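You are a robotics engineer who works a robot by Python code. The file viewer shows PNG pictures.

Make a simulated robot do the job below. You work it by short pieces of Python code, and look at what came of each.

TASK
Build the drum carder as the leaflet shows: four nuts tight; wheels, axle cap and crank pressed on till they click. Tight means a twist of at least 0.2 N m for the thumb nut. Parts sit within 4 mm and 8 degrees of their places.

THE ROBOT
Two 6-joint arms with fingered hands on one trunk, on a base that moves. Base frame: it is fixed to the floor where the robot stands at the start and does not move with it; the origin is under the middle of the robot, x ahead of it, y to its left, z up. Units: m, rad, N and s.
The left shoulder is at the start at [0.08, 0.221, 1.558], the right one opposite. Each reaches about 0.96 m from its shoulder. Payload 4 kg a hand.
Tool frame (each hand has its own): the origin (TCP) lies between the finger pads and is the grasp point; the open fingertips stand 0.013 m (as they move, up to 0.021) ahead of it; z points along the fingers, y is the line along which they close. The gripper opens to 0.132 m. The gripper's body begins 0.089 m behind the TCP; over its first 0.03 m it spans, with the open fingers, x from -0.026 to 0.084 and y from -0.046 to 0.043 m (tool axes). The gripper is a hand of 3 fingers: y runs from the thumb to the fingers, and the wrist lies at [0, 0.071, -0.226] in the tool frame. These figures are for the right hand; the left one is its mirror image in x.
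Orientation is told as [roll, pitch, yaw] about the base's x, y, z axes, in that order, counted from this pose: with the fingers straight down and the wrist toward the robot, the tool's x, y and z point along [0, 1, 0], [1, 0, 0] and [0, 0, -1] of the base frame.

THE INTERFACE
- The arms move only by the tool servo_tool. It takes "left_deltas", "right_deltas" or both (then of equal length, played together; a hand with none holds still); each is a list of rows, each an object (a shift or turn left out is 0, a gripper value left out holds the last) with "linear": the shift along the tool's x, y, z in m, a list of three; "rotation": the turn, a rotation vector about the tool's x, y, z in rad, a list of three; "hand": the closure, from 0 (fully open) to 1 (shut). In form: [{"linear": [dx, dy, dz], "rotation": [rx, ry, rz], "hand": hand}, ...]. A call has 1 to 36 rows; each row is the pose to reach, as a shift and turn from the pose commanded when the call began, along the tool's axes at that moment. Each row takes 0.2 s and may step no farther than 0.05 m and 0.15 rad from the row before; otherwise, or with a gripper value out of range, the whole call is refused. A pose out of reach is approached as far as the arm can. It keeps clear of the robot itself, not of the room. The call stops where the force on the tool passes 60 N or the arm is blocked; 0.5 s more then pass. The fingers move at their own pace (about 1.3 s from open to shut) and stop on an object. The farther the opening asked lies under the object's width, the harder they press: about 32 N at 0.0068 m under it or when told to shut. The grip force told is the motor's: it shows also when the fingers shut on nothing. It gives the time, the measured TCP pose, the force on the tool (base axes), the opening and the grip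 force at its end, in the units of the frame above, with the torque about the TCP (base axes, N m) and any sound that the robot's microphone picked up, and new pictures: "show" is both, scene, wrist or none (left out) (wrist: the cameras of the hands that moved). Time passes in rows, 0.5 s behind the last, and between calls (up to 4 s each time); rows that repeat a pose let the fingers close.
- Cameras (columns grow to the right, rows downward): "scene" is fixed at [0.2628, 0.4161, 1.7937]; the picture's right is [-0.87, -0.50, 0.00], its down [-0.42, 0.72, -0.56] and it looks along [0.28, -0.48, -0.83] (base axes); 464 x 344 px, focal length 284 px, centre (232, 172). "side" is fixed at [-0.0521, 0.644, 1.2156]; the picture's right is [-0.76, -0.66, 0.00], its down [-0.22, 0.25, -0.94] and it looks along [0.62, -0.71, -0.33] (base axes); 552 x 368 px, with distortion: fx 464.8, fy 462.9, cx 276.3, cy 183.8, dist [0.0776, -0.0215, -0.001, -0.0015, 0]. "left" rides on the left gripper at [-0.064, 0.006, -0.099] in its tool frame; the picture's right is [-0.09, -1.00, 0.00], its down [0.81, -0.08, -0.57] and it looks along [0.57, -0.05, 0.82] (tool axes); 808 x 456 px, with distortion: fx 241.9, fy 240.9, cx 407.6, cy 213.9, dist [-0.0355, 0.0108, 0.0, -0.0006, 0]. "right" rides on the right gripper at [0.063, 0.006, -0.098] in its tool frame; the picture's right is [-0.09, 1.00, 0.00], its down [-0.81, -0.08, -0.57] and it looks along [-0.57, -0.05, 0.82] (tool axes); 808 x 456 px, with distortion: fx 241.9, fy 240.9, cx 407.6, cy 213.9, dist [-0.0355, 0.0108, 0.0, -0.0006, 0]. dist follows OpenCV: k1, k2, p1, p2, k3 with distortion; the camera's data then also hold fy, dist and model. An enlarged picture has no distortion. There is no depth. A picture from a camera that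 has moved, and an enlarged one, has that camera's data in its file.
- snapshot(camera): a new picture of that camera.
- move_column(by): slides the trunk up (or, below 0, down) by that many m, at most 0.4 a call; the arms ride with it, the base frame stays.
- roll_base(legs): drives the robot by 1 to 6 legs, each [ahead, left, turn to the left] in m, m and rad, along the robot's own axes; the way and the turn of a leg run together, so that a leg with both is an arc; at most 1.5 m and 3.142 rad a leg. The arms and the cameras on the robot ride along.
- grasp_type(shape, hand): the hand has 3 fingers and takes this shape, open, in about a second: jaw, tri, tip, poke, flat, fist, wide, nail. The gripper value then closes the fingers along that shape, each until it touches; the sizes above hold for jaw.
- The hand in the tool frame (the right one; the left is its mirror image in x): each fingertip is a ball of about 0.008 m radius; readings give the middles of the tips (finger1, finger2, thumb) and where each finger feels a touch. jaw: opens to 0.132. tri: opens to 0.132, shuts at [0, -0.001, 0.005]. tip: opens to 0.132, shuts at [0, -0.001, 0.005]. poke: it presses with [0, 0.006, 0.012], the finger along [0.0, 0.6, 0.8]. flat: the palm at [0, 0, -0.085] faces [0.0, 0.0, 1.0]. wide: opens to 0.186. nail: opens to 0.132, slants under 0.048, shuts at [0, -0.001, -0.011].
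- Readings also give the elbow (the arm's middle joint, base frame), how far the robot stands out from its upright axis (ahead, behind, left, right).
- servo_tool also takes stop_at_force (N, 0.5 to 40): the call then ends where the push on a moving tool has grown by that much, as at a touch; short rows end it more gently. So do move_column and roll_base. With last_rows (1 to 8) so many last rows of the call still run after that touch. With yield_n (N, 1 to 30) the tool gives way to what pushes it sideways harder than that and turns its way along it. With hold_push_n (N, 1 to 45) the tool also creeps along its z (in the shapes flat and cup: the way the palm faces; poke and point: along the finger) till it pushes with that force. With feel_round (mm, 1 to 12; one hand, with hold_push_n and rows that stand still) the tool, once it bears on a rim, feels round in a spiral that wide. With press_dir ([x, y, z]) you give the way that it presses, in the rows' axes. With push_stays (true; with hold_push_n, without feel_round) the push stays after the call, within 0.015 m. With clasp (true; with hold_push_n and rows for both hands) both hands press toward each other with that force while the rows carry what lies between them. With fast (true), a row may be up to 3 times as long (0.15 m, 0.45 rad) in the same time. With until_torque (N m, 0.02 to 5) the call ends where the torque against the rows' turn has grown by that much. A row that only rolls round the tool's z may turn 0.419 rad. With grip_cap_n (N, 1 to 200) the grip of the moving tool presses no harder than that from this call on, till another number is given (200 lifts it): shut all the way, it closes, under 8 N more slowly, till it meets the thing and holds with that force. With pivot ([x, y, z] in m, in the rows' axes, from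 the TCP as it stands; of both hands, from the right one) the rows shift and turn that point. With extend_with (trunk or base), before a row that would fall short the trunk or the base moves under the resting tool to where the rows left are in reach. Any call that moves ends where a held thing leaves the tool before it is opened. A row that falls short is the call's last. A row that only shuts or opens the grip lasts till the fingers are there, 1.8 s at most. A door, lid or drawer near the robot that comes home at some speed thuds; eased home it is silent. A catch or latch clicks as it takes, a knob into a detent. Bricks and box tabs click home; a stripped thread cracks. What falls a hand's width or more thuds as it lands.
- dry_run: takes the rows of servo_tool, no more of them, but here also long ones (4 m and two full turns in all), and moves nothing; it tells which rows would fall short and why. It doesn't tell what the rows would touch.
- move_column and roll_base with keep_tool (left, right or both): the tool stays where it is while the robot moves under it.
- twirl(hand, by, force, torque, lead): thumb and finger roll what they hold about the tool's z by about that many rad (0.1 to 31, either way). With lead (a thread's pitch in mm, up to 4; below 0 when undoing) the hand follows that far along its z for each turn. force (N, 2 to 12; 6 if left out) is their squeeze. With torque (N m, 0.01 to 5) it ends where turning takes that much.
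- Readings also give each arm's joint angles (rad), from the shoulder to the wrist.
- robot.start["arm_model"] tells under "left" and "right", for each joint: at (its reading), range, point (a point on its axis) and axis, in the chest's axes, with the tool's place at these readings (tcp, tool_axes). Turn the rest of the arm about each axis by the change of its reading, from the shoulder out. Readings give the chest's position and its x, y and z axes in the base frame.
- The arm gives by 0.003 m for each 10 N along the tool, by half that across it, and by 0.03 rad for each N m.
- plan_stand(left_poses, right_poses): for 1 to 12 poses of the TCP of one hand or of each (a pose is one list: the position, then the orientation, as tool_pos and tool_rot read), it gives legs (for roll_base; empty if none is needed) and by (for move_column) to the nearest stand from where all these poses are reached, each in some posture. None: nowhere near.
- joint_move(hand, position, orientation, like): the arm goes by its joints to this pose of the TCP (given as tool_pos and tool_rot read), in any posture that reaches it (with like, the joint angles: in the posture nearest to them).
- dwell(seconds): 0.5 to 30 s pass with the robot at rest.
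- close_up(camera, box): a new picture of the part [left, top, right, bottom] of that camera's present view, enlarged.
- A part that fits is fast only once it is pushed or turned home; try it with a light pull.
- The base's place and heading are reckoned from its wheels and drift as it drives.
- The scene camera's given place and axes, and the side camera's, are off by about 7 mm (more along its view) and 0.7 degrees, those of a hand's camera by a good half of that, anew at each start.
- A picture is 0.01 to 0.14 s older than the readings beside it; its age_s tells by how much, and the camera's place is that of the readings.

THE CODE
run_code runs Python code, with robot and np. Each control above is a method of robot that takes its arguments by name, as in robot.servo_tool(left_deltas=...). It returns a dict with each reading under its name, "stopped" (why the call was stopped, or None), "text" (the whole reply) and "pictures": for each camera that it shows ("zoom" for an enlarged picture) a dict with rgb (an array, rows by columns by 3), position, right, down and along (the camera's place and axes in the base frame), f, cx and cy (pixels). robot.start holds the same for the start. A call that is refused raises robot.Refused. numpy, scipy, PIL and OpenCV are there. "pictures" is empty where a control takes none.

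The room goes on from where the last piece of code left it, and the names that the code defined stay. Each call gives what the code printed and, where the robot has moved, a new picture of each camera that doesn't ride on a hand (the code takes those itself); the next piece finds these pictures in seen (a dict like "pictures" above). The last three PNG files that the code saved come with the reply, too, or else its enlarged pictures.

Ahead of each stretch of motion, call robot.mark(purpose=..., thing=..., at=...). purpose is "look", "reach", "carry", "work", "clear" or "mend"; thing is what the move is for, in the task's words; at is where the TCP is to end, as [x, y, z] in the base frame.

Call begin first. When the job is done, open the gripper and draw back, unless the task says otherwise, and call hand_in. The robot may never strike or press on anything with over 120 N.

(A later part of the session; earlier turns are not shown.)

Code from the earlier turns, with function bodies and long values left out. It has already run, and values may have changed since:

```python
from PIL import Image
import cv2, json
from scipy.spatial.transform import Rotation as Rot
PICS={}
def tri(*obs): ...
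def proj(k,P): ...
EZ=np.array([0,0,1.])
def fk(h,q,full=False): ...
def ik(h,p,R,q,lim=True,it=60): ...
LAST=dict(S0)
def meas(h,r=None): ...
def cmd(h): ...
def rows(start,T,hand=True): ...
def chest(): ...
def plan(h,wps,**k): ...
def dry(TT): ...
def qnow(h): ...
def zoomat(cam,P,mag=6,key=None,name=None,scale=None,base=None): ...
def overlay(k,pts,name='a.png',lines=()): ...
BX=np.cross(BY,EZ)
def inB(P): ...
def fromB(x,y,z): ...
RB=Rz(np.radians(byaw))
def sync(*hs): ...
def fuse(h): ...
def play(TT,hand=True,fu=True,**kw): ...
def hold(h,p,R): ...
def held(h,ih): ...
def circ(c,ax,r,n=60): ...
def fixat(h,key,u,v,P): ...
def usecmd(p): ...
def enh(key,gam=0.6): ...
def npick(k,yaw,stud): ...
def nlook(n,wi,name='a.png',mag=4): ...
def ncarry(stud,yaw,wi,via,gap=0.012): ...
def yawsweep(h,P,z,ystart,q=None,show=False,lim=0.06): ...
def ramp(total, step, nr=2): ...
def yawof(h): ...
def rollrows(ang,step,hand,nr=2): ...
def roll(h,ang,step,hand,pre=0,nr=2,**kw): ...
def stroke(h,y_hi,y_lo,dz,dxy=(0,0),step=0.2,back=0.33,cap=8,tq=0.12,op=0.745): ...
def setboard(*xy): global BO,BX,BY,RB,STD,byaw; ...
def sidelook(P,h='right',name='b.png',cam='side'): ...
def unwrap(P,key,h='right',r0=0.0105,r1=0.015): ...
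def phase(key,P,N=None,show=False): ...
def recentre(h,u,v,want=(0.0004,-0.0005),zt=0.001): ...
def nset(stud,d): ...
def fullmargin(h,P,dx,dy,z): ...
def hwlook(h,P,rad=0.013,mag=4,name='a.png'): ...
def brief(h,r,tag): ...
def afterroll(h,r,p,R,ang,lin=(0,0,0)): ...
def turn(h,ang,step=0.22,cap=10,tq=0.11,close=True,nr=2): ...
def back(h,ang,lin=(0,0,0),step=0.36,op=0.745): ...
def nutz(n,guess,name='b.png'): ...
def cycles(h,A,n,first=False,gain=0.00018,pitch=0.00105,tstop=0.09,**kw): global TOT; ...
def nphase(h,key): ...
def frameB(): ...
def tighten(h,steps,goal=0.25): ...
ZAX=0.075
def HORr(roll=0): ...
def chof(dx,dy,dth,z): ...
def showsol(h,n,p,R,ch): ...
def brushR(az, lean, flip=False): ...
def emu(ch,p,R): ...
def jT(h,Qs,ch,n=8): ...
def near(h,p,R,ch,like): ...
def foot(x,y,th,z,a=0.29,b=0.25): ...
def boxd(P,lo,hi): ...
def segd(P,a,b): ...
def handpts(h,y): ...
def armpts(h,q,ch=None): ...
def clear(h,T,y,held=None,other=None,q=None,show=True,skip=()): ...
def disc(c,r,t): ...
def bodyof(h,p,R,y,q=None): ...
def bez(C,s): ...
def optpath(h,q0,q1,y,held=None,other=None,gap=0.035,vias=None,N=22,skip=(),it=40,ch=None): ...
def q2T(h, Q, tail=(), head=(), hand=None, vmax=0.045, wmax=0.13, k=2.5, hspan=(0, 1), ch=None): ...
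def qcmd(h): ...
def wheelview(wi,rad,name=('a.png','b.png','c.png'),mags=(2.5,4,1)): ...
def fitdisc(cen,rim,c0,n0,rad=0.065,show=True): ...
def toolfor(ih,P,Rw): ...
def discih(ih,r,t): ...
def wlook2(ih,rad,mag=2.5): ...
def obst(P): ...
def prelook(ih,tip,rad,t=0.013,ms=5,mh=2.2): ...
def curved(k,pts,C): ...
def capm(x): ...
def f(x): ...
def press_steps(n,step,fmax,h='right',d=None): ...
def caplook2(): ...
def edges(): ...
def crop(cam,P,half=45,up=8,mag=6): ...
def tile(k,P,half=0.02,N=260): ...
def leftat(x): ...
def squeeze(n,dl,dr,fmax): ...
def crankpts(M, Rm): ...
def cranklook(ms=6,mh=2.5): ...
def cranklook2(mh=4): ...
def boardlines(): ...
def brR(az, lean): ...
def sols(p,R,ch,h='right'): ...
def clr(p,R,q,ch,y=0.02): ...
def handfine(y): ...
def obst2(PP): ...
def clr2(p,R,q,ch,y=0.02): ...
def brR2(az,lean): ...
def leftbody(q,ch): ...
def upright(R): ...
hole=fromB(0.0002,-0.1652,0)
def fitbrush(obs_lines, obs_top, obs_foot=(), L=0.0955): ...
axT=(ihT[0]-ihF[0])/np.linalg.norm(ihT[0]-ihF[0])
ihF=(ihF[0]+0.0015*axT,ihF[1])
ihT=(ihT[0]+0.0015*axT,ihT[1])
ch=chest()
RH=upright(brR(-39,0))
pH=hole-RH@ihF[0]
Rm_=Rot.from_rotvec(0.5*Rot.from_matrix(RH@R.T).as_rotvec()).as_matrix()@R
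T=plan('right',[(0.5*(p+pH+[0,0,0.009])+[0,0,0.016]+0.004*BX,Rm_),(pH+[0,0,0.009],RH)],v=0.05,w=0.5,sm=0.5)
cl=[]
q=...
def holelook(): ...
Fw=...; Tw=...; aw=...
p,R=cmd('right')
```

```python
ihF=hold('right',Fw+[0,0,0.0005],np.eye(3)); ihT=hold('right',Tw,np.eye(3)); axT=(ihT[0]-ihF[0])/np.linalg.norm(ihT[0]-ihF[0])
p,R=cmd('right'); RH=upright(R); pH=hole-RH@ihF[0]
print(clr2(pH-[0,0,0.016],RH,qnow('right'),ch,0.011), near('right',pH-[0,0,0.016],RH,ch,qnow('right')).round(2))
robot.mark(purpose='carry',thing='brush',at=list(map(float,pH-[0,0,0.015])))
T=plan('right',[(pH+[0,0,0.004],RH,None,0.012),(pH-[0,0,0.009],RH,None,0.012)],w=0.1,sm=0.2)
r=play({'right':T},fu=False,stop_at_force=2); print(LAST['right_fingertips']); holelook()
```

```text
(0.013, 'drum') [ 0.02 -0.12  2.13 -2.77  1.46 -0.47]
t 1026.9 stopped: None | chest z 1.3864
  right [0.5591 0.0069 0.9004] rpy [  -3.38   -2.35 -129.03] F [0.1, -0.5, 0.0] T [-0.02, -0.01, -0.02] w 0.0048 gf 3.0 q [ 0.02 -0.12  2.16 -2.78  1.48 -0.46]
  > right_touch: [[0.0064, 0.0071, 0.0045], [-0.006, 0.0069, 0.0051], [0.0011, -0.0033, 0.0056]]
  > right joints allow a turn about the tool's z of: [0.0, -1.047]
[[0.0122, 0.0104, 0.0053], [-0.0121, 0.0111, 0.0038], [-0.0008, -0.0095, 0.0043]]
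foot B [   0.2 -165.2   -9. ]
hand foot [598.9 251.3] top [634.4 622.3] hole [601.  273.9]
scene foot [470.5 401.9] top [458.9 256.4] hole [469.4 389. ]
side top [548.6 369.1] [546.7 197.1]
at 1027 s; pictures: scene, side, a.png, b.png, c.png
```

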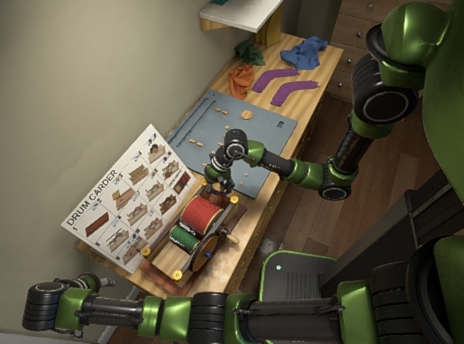

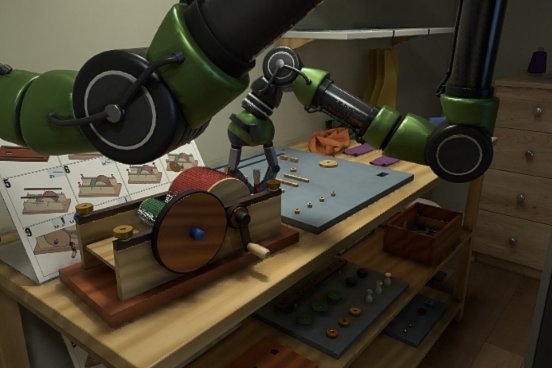

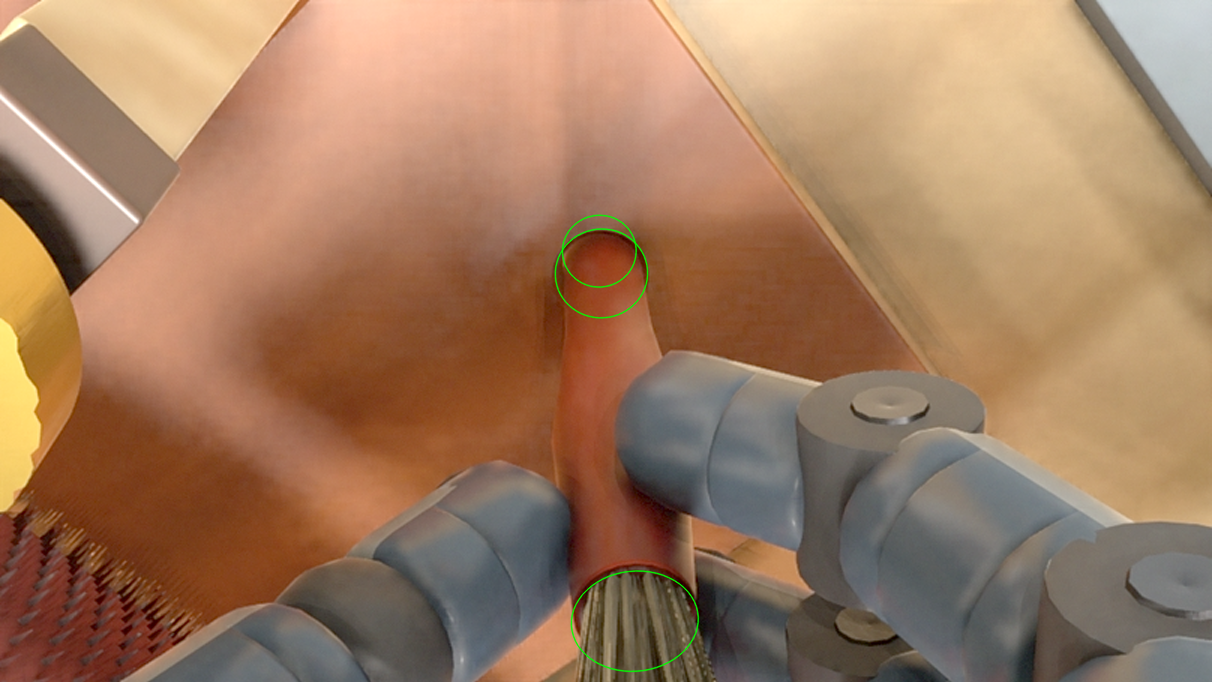

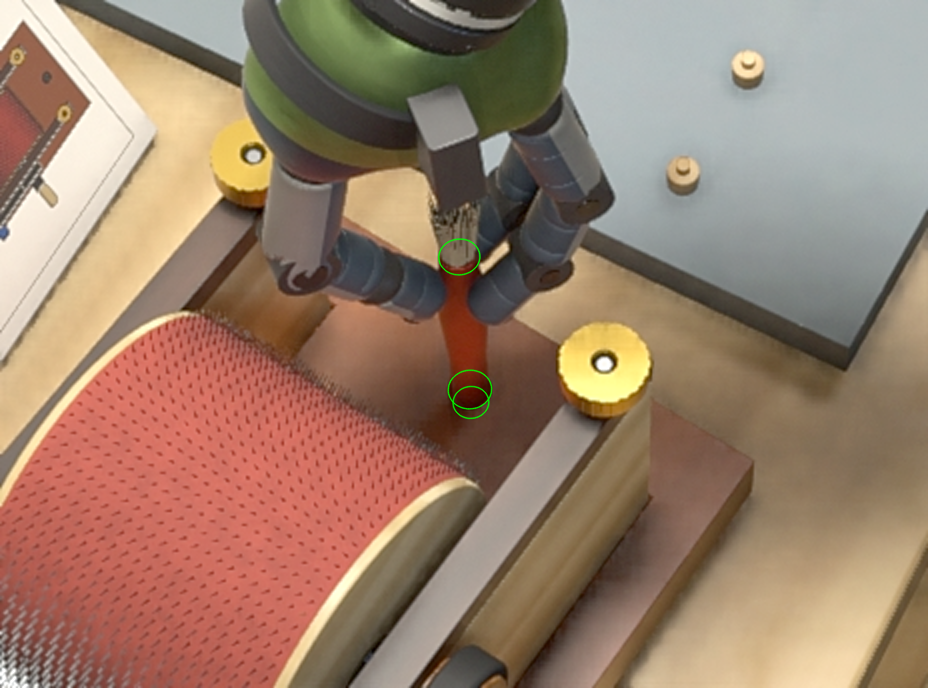

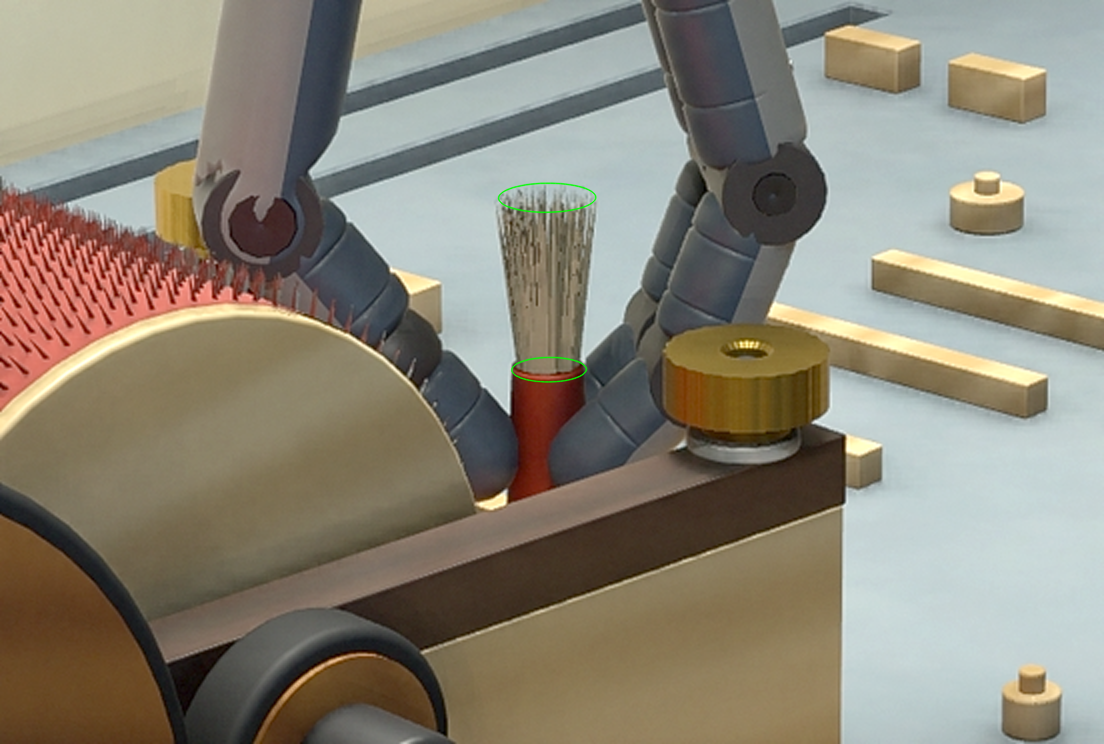

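```python
p,R=cmd('right'); print(clr2(p-[0,0,0.014],R,qnow('right'),ch,0.011))
T=plan('right',[(p-[0,0,0.014],R)],v=0.009,sm=0.2)
r=play({'right':T},fu=False,stop_at_force=2.2); print(LAST['right_fingertips']); holelook()
```

```text
(0.012, 'drum')
t 1029.0 stopped: stopped in row 8 (right hand): the force on the tool changed by as much as was asked; the commanded pose now lies on the row's line, as far along as the tool got | chest z 1.3863
  right [0.5573 0.0062 0.8915] rpy [  -3.27   -2.52 -128.92] F [-0.4, -0.3, -0.1] T [-0.02, 0.03, -0.01] w 0.0047 gf 3.1 q [ 0.02 -0.13  2.14 -2.78  1.46 -0.46]
  > right_touch: [[0.007, 0.0065, 0.0056], [-0.0062, 0.0069, 0.005], [0.0016, -0.0029, 0.0039]]
  > right joints allow a turn about the tool's z of: [0.0, -1.047]
  > stopped in row 8 (right hand): the force on the tool changed by as much as was asked; the commanded pose now lies on the row's line, as far along as the tool got
  (on line) [0.558  0.0051 0.8915]
[[0.0122, 0.0104, 0.0053], [-0.0123, 0.0098, 0.0057], [-0.0008, -0.0095, 0.0043]]
foot B [   0.2 -165.2  -18.3]
hand foot [578.  240.6] top [613.7 611.5] hole [582.6 288.4]
scene foot [471.5 403.2] top [460.1 259.8] hole [469.4 377.2]
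side top [549.2 373.4] [547.3 202.5]
at 1029 s; pictures: scene, side, a.png, b.png, c.png
```

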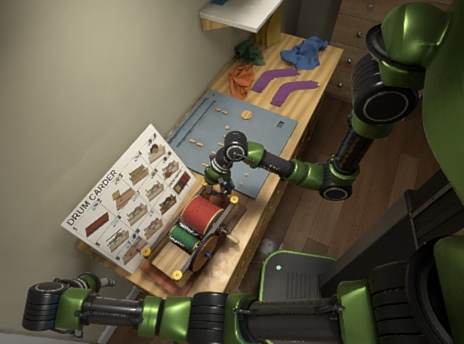

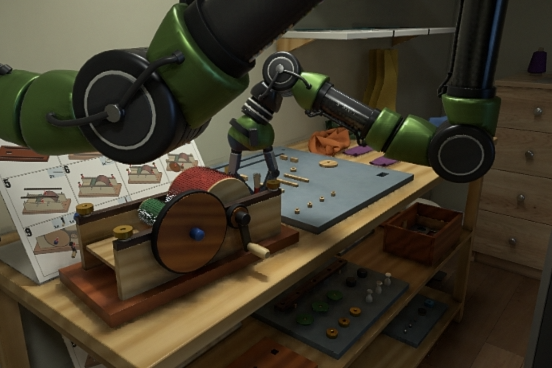

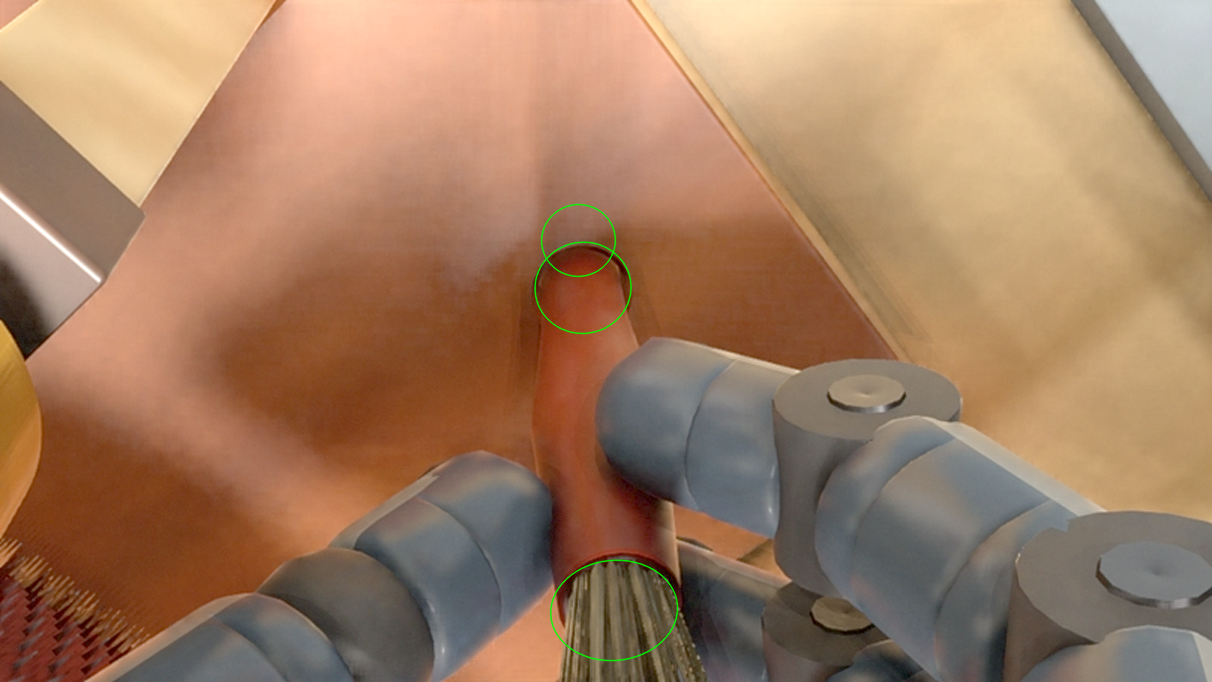

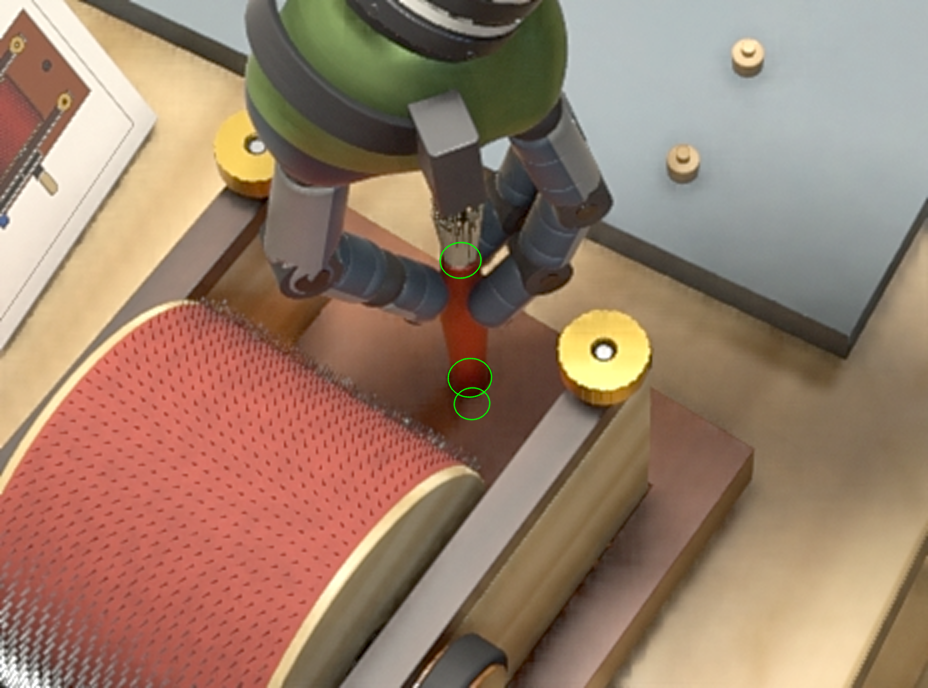

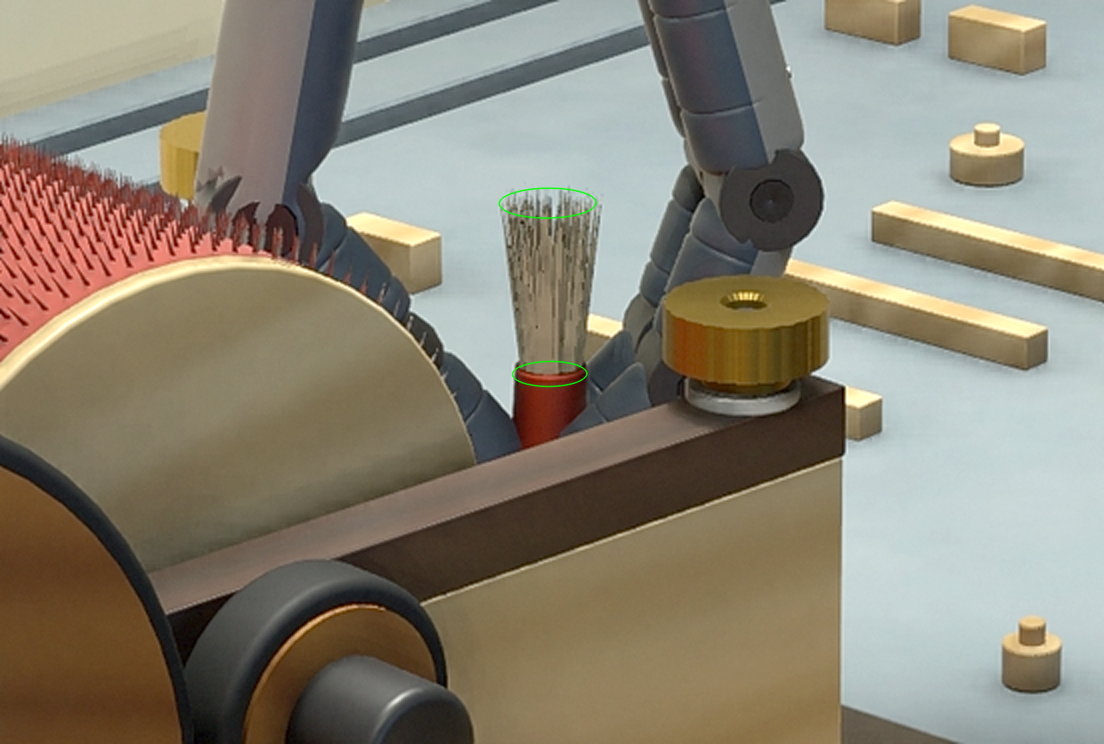

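```python
p,R=cmd('right'); ch=chest(); print(clr2(p,R,qnow('right'),ch,0.0205))
pu=p+[0,0,0.085]; q0=near('right',pu,R,ch,qnow('right')); print(q0.round(2))
q1=np.array([0.62,-0.2,2.2,-2.55,1.55,-0.35]); pe,Re=fk('right',q1); print(ch[1]@pe+ch[0],(ch[1]@Re)[:,2])
Q=optpath('right',q0,q1,0.04,gap=0.05)
T=q2T('right',Q,head=[(pu,R,0.6)],vmax=0.04,wmax=0.11)
n=len(T); T=[(p,R,0.87),(p,R,0.81)]+[(t[0],t[1],0.81 if t[0][2]<pu[2]-0.012 else None) for t in T]
k=[i for i,t in enumerate(T) if t[2] is None]; 
for j,i in enumerate(k): T[i]=(T[i][0],T[i][1],0.81*max(0,1-(j+1)/(len(k)-1)))
q=qnow('right')
for t in T:
    q,e=ik('right',ch[1].T@(t[0]-ch[0]),ch[1].T@t[1],q,lim=False); y=0.0745-0.0665*t[2]; H,r_=handfine(y); PP=t[0]+H@t[1].T
    print(t[0].round(3),round(t[2],2),clr2(t[0],t[1],q,ch,y),'brush',(segd(PP,hole+[0,0,0.03],hole+[0,0,0.10])-r_-0.0085).min().round(3),q.round(2))
dry({'right':T})
```

```text
(0.01, 'drum')
[ 0.02 -0.01  2.29 -2.77  1.71 -0.37]
[ 0.5431 -0.139   0.9039] [-0.143   0.2967 -0.9442]
 opt cost 0.0021 len 0.182 viol 0.002
[0.558 0.005 0.892] 0.87 (0.011, 'drum') brush 0.001 [ 0.02 -0.12  2.13 -2.77  1.45 -0.47]
[0.558 0.005 0.892] 0.81 (0.01, 'drum') brush 0.004 [ 0.02 -0.12  2.13 -2.77  1.45 -0.47]
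[0.558 0.005 0.897] 0.81 (0.011, 'drum') brush 0.004 [ 0.02 -0.12  2.14 -2.77  1.47 -0.46]
[0.558 0.005 0.91 ] 0.81 (0.014, 'drum') brush 0.003 [ 0.02 -0.1   2.17 -2.77  1.51 -0.45]
[0.558 0.005 0.933] 0.81 (0.019, 'nuts') brush 0.004 [ 0.02 -0.08  2.21 -2.77  1.57 -0.42]
[0.558 0.005 0.956] 0.81 (0.029, 'nuts') brush 0.017 [ 0.03 -0.05  2.26 -2.77  1.64 -0.4 ]
[ 0.551 -0.005  0.975] 0.41 (0.035, 'nuts') brush 0.042 [ 0.06 -0.04  2.32 -2.74  1.7  -0.37]
[ 0.543 -0.027  0.981] 0.0 (0.033, 'nuts') brush 0.051 [ 0.14 -0.08  2.36 -2.7   1.72 -0.34]
[ 0.538 -0.052  0.972] 0.0 (0.027, 'nuts') brush 0.04 [ 0.25 -0.12  2.37 -2.66  1.7  -0.33]
[ 0.538 -0.076  0.955] 0.81 (0.069, 'nuts') brush 0.055 [ 0.35 -0.16  2.34 -2.63  1.66 -0.34]
[ 0.54  -0.099  0.938] 0.81 (0.083, 'nuts') brush 0.075 [ 0.45 -0.18  2.3  -2.6   1.62 -0.34]
[ 0.542 -0.121  0.919] 0.81 (0.086, 'mat') brush 0.097 [ 0.54 -0.19  2.25 -2.57  1.58 -0.35]
[ 0.543 -0.134  0.908] 0.81 (0.074, 'mat') brush 0.112 [ 0.6  -0.2   2.21 -2.56  1.56 -0.35]
[ 0.543 -0.139  0.904] 0.81 (0.07, 'mat') brush 0.118 [ 0.62 -0.2   2.2  -2.55  1.55 -0.35]
 dry: every row is in reach
right fingertips at the last pose, as now bent (base frame): [[0.533, -0.149, 0.897], [0.527, -0.127, 0.905], [0.549, -0.131, 0.901]]
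at 1029 s; pictures: scene, side
```

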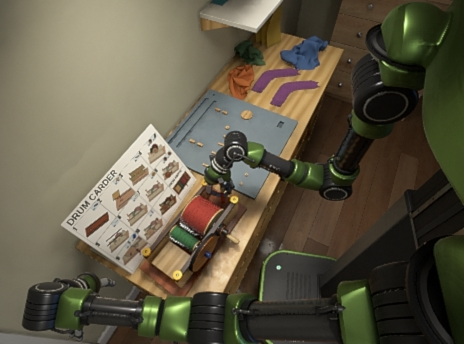

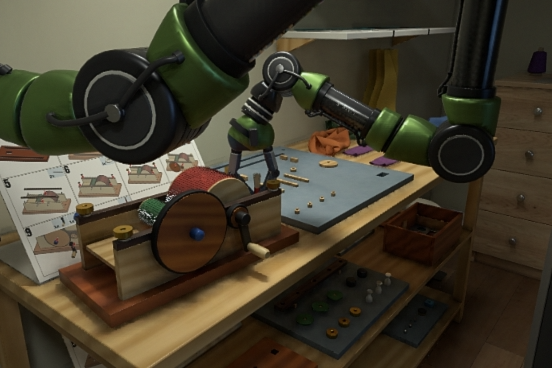

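```python
q1=np.array([0.72,-0.03,2.3,-2.55,1.75,-0.35]); pe,Re=fk('right',q1); pe=ch[1]@pe+ch[0]; print(pe,(ch[1]@Re)[:,2])
Q=optpath('right',q0,q1,0.04,gap=0.05)
T=q2T('right',Q,head=[(pu,R,0.6)],vmax=0.04,wmax=0.11)
i0=next(i for i,t in enumerate(T) if t[0][2]>=pu[2]-0.012)
T=[(p,R,0.87),(p,R,0.80)]+[(t[0],t[1],0.80*float(np.clip(1-(i-i0)/(len(T)-i0-1),0,1))) for i,t in enumerate(T)]
q=qnow('right'); worst=9
for t in T:
    q,e=ik('right',ch[1].T@(t[0]-ch[0]),ch[1].T@t[1],q,lim=False); c=clr2(t[0],t[1],q,ch,0.0745-0.0665*t[2]); worst=min(worst,c[0]); print(t[0].round(3),round(t[2],2),c)
rr=robot.dry_run(right_deltas=rows(cmd('right'),T)); print(rr['text'])
if 'every row' in rr['text'] and worst>0.008:
    robot.mark(purpose='clear',thing='brush',at=list(map(float,pe)))
    r=play({'right':T},fu=False); sync('right')
    zoomat('scene',fromB(0,0,0.05),mag=3,key='fc',scale=2.4); enh('fc',0.7); overlay('fc',{},'a.png')
    zoomat('side',fromB(-0.02,0,0.05),mag=2,key='fs',scale=2.2); enh('fs',0.65); overlay('fs',{},'b.png')
```

```text
[ 0.5742 -0.1942  0.9826] [-0.0641  0.2125 -0.9751]
 opt cost 0.0023 len 0.209 viol 0.002
[0.558 0.005 0.892] 0.87 (0.011, 'drum')
[0.558 0.005 0.892] 0.8 (0.01, 'drum')
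[0.558 0.005 0.896] 0.8 (0.01, 'drum')
[0.558 0.005 0.909] 0.8 (0.013, 'drum')
[0.558 0.005 0.932] 0.8 (0.019, 'nuts')
[0.558 0.005 0.955] 0.8 (0.028, 'nuts')
[ 0.556 -0.005  0.976] 0.8 (0.042, 'nuts')
[ 0.556 -0.028  0.99 ] 0.69 (0.052, 'nuts')
[ 0.558 -0.061  0.993] 0.57 (0.063, 'nuts')
[ 0.563 -0.096  0.991] 0.46 (0.081, 'nuts')
[ 0.568 -0.132  0.988] 0.34 (0.109, 'nuts')
[ 0.572 -0.166  0.985] 0.23 (0.141, 'nuts')
[ 0.574 -0.187  0.983] 0.11 (0.149, 'mat')
[ 0.574 -0.194  0.983] 0.0 (0.148, 'mat')
every row is in reach
right fingertips at the last pose, as now bent (base frame): [[0.565, -0.204, 0.976], [0.558, -0.182, 0.981], [0.581, -0.186, 0.98]]
t 1033.2 stopped: None | chest z 1.3864
  right [ 0.5743 -0.1937  0.9844] rpy [ -13.06    0.46 -160.37] F [0.4, -0.3, 0.1] T [0.03, -0.02, 0.0] w 0.1299 gf 0.1 q [ 0.72 -0.03  2.31 -2.54  1.76 -0.35]
  > right joints allow a turn about the tool's z of: [0.349, -0.698]
at 1033 s; pictures: scene, side, a.png, b.png
```

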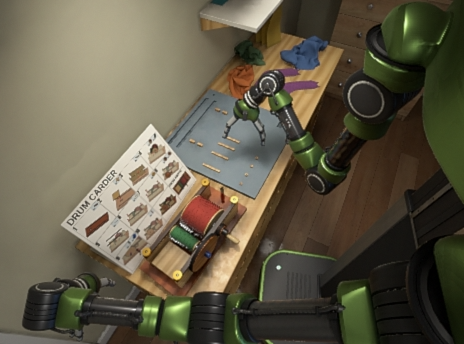

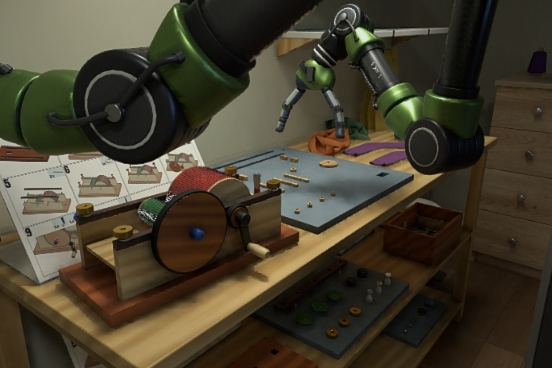

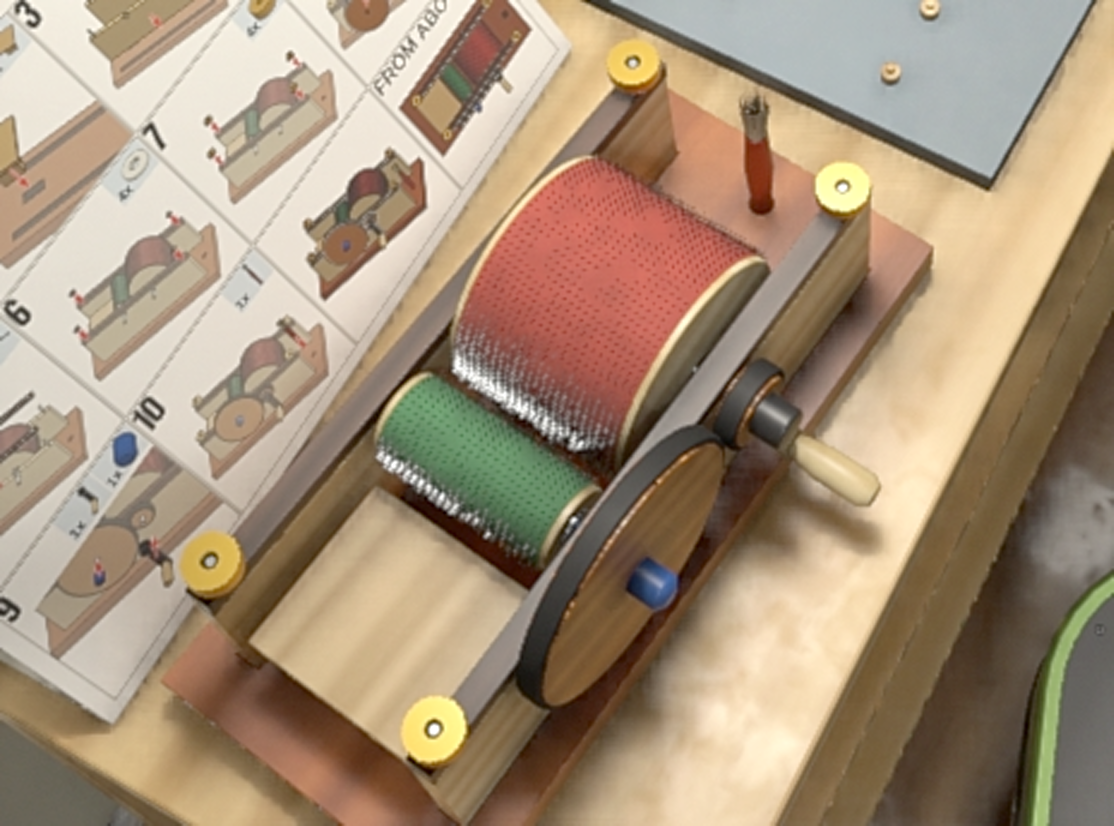

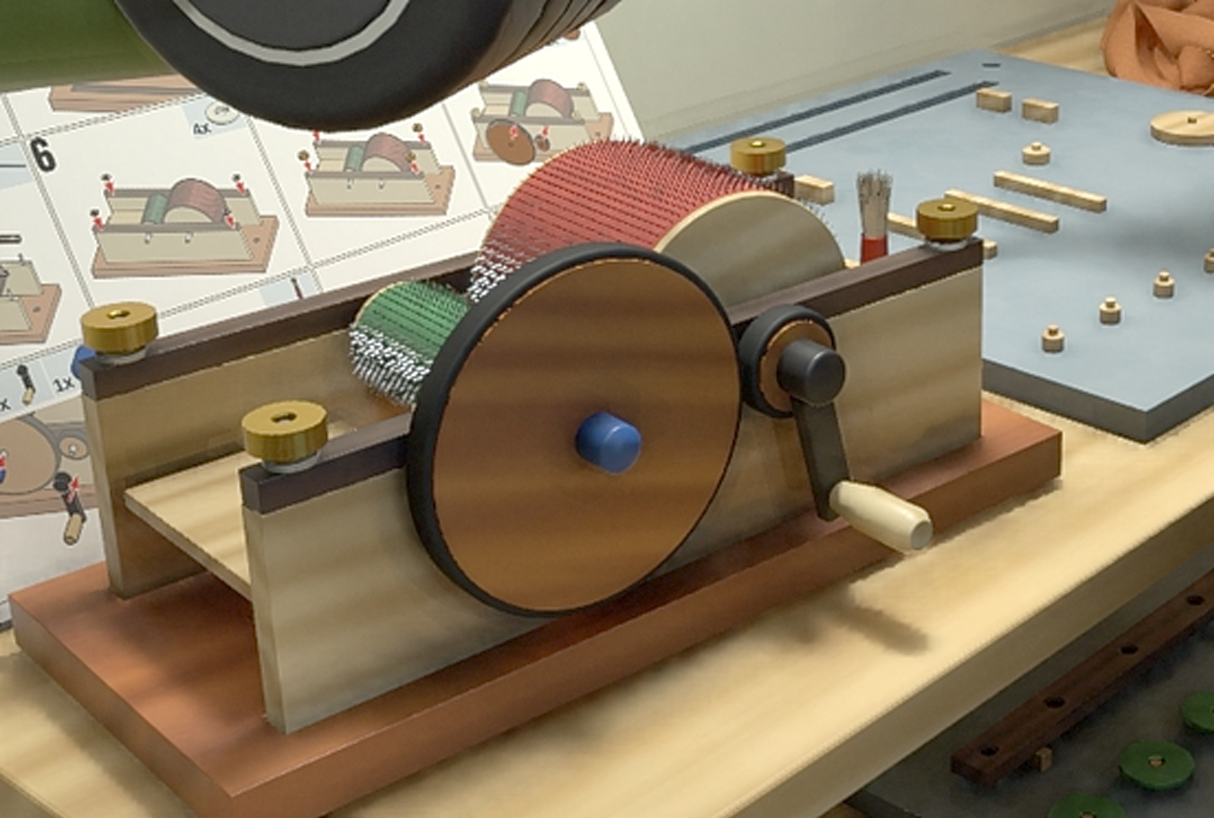

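```python
L=boardlines()
for yc,r_ in((0.0463,0.025),(-0.0461,0.060)):
    for x in(-0.048,0.048): L.append(circ(fromB(x,yc,ZAX),BX,r_))
zoomat('scene',fromB(0,0.02,0.09),mag=6,key='fc',scale=2.6); enh('fc',0.7); overlay('fc',{},'a.png',L)
zoomat('side',fromB(0,-0.02,0.1),mag=4,key='fs',scale=2.2); enh('fs',0.65); overlay('fs',{},'b.png',L+[circ(hole+[0,0,0.0772],EZ,0.0062),circ(hole+[0,0,0.107],EZ,0.008)])
zoomat('right',fromB(0,-0.1,0.06),mag=2.5,key='fh',scale=1.5); 
if 'fh' in PICS: enh('fh',0.7); overlay('fh',{},'c.png')
```

```text
at 1033 s; pictures: a.png, b.png, c.png
```

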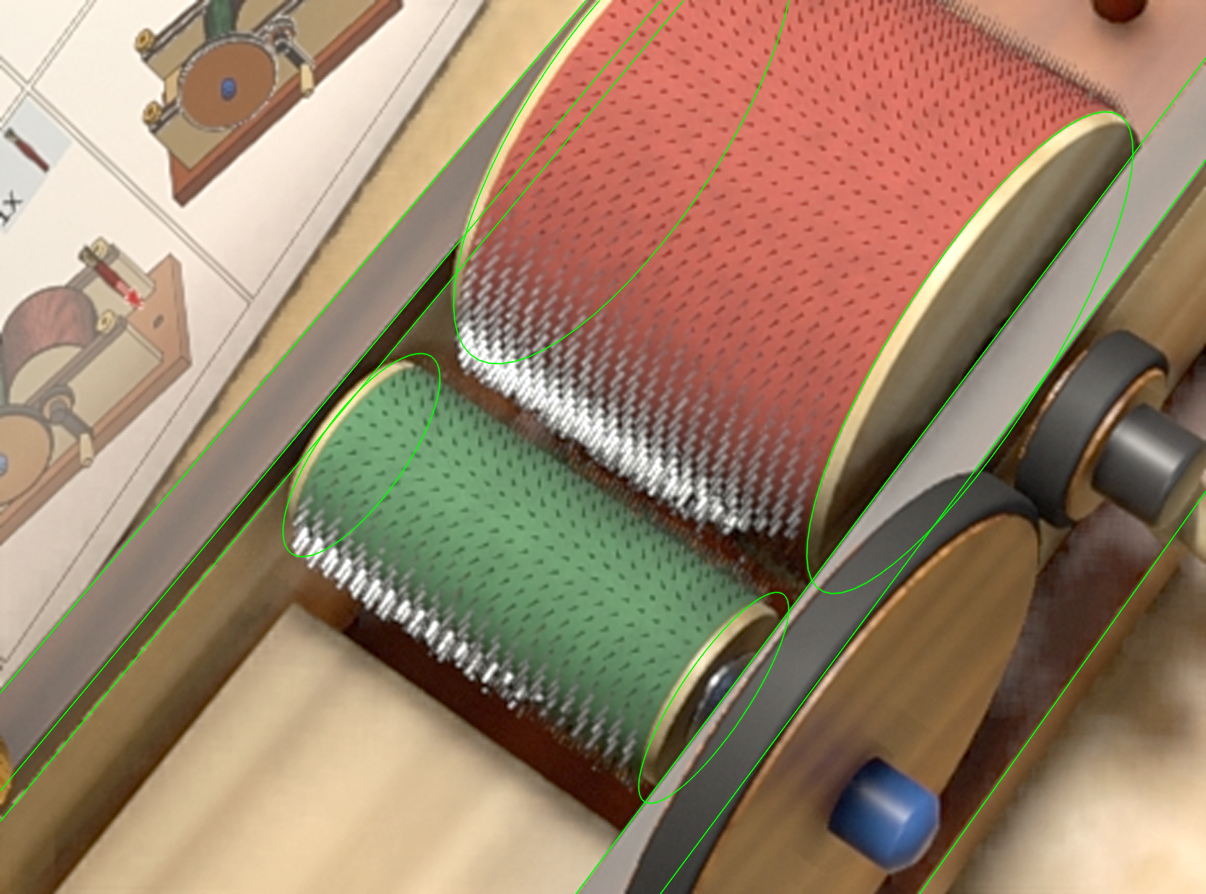

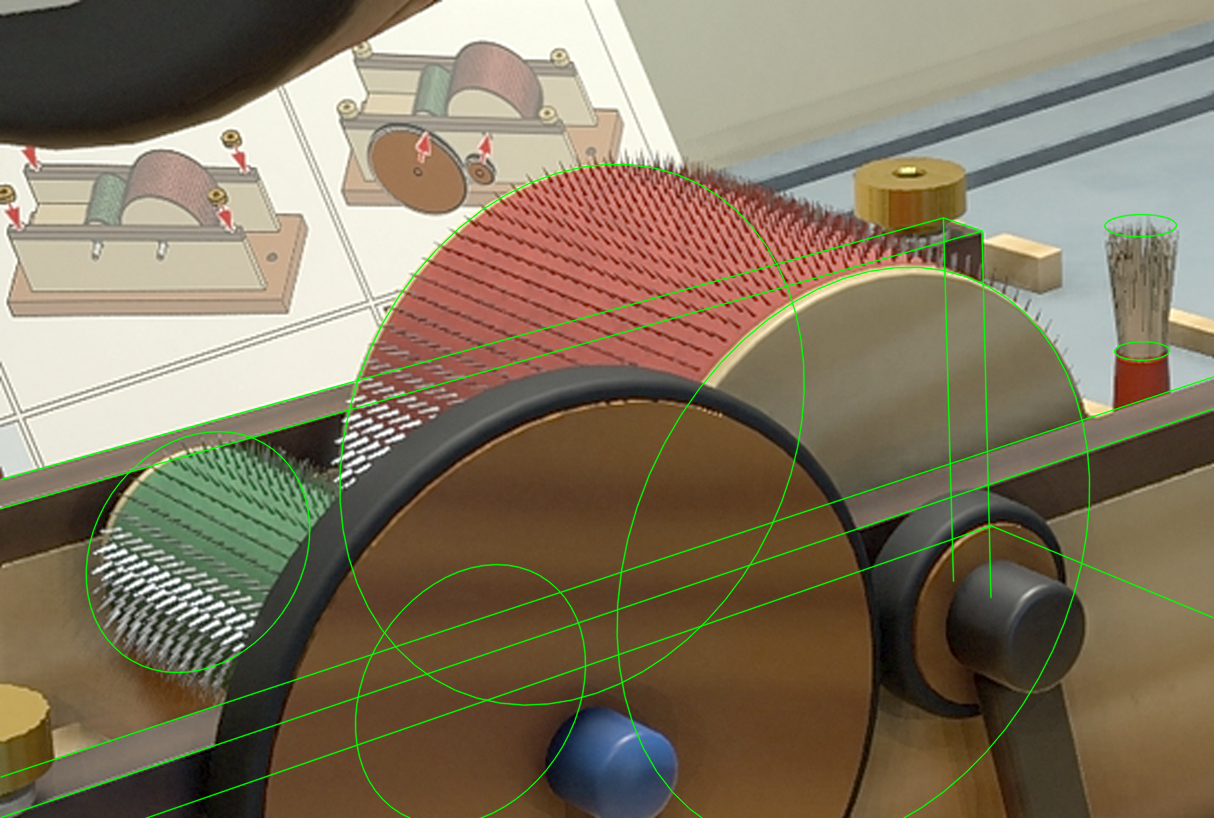

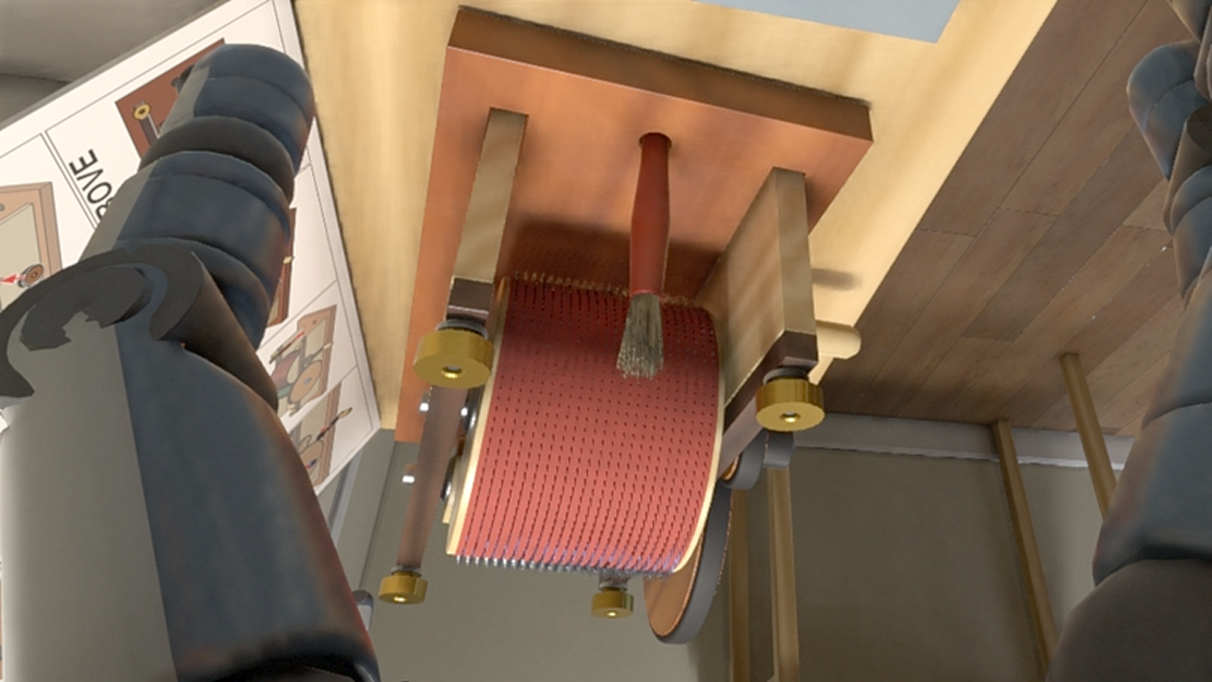

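```python
zoomat('right',fromB(0.058,0.0,ZAX),mag=6,key='fh',scale=1.6); enh('fh',0.7); overlay('fh',{},'a.png')
zoomat('scene',fromB(0,0.046,0.09),mag=6,key='fc',scale=1); enh('fc',0.7)
p_=PICS['fc']; uv=proj('fc',fromB(0,0.046,0.09)); im=np.asarray(p_['rgb']); x0,y0=int(uv[0])-125,int(uv[1])-110
t=cv2.resize(im[y0:y0+230,x0:x0+270],None,fx=4,fy=4,interpolation=cv2.INTER_CUBIC)
for x in(-0.05,0.05):
    q=np.array([(proj('fc',P)-[x0,y0])*4+1.5 for P in circ(fromB(x,0.0463,ZAX),BX,0.022)]); cv2.polylines(t,[np.round(q*8).astype(np.int32)],False,(0,255,255),1,cv2.LINE_AA,3)
for x in(-0.05,0.05):
    q=np.array([(proj('fc',P)-[x0,y0])*4+1.5 for P in circ(fromB(x,-0.0461,ZAX),BX,0.059)]); cv2.polylines(t,[np.round(q*8).astype(np.int32)],False,(0,255,255),1,cv2.LINE_AA,3)
Image.fromarray(t).save('b.png'); print('px/mm',np.linalg.norm(proj('fc',fromB(0.001,0.046,0.09))-uv)*4)
L=[circ(fromB(x,0.0463,ZAX),BX,0.022) for x in(0.05,)]+[circ(fromB(x,-0.0461,ZAX),BX,0.059) for x in(-0.05,0.05)]
zoomat('side',fromB(0.03,0.0,0.095),mag=5,key='fs',scale=2.2); enh('fs',0.65); overlay('fs',{},'c.png',L)
```

```text
px/mm 7.039217407299147
at 1033 s; pictures: a.png, b.png, c.png
```

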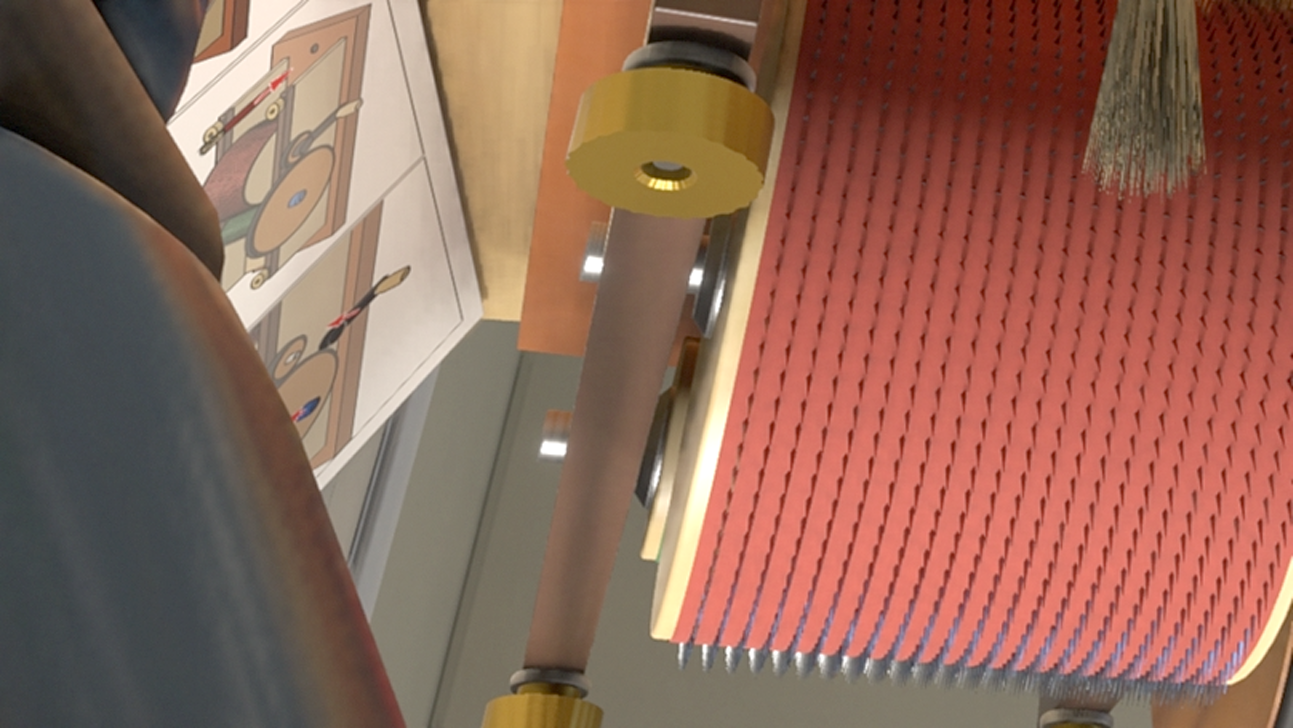

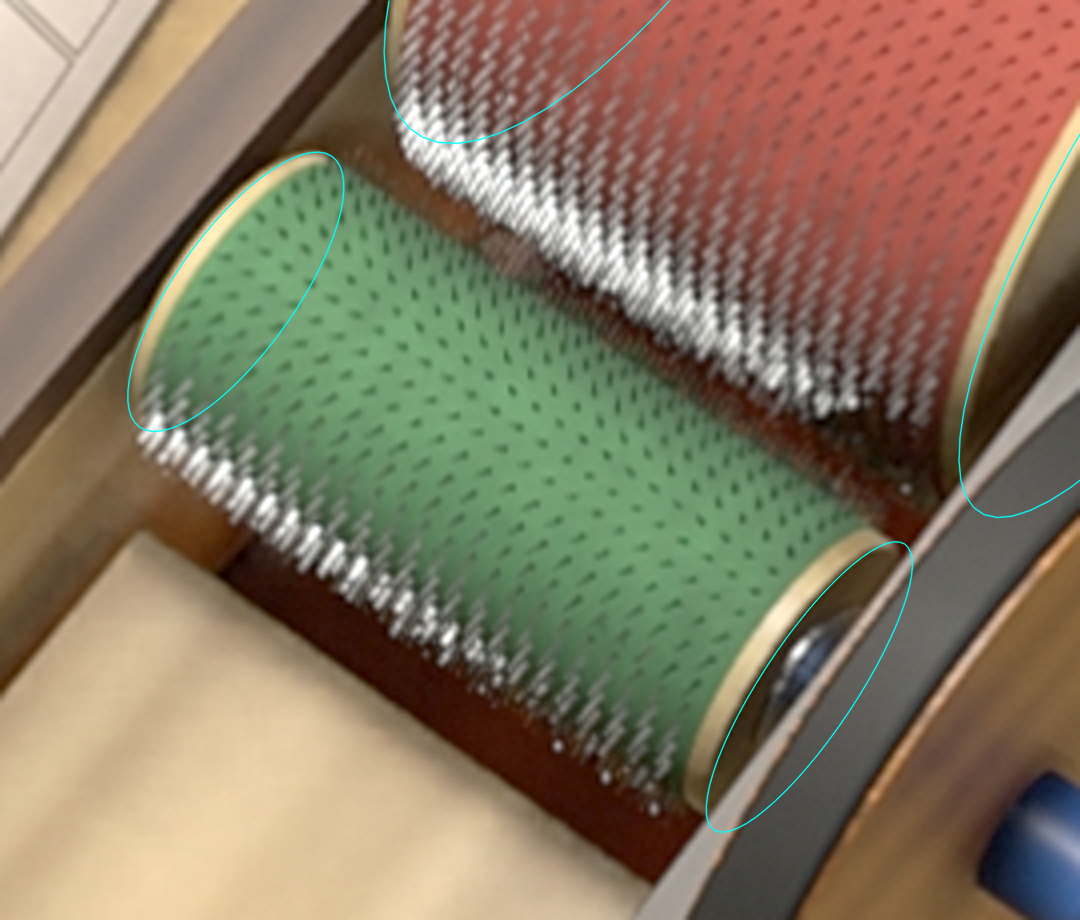

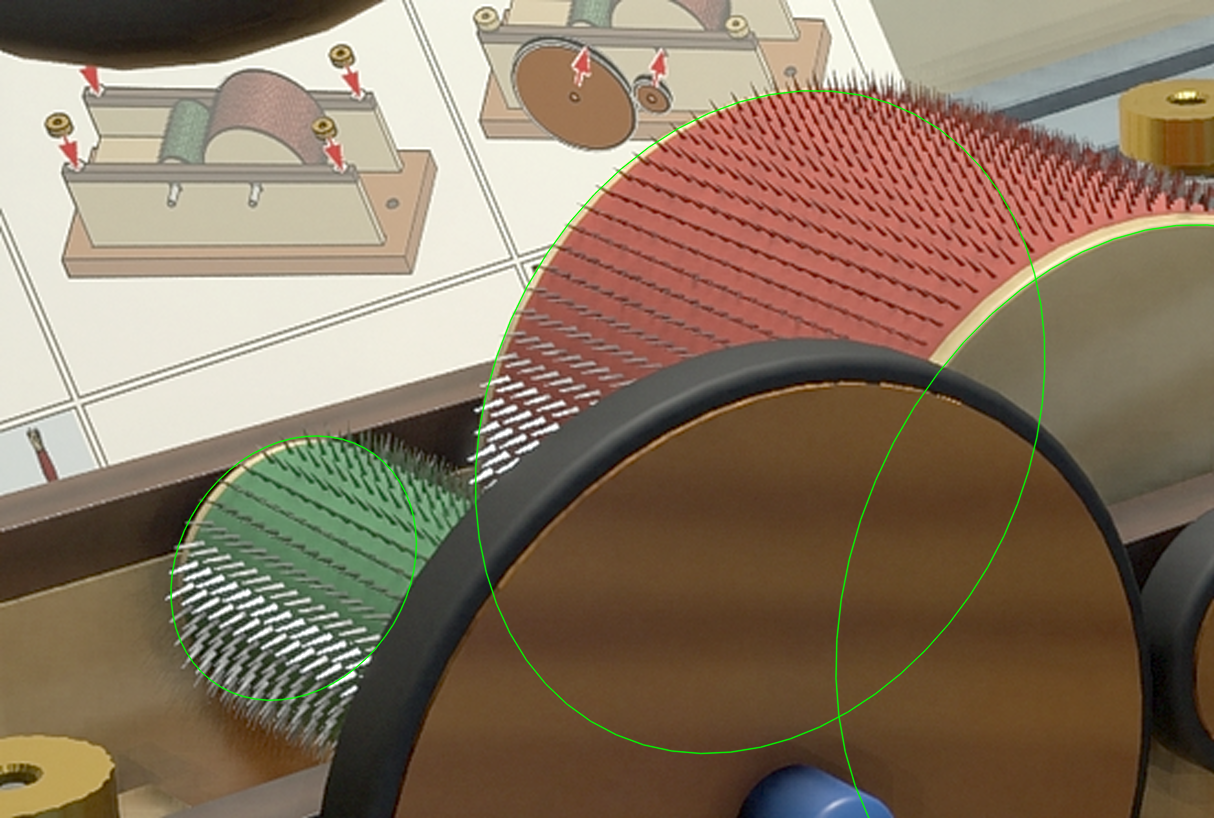

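```python
for cam,n in(('scene','a.png'),('side','b.png')):
    a=np.asarray(robot.start['pictures'][cam]['rgb']); b=np.asarray(robot.snapshot(camera=cam)['pictures'][cam]['rgb'])
    im=np.hstack([a,b]).astype(float); im=((im/255)**0.75*255).astype(np.uint8); Image.fromarray(cv2.resize(im,None,fx=1.5,fy=1.5,interpolation=cv2.INTER_CUBIC)).save(n)
edges()
```

```text
wheel edge 26 cap edge 414 diff 388
at 1033 s; pictures: a.png, b.png
```

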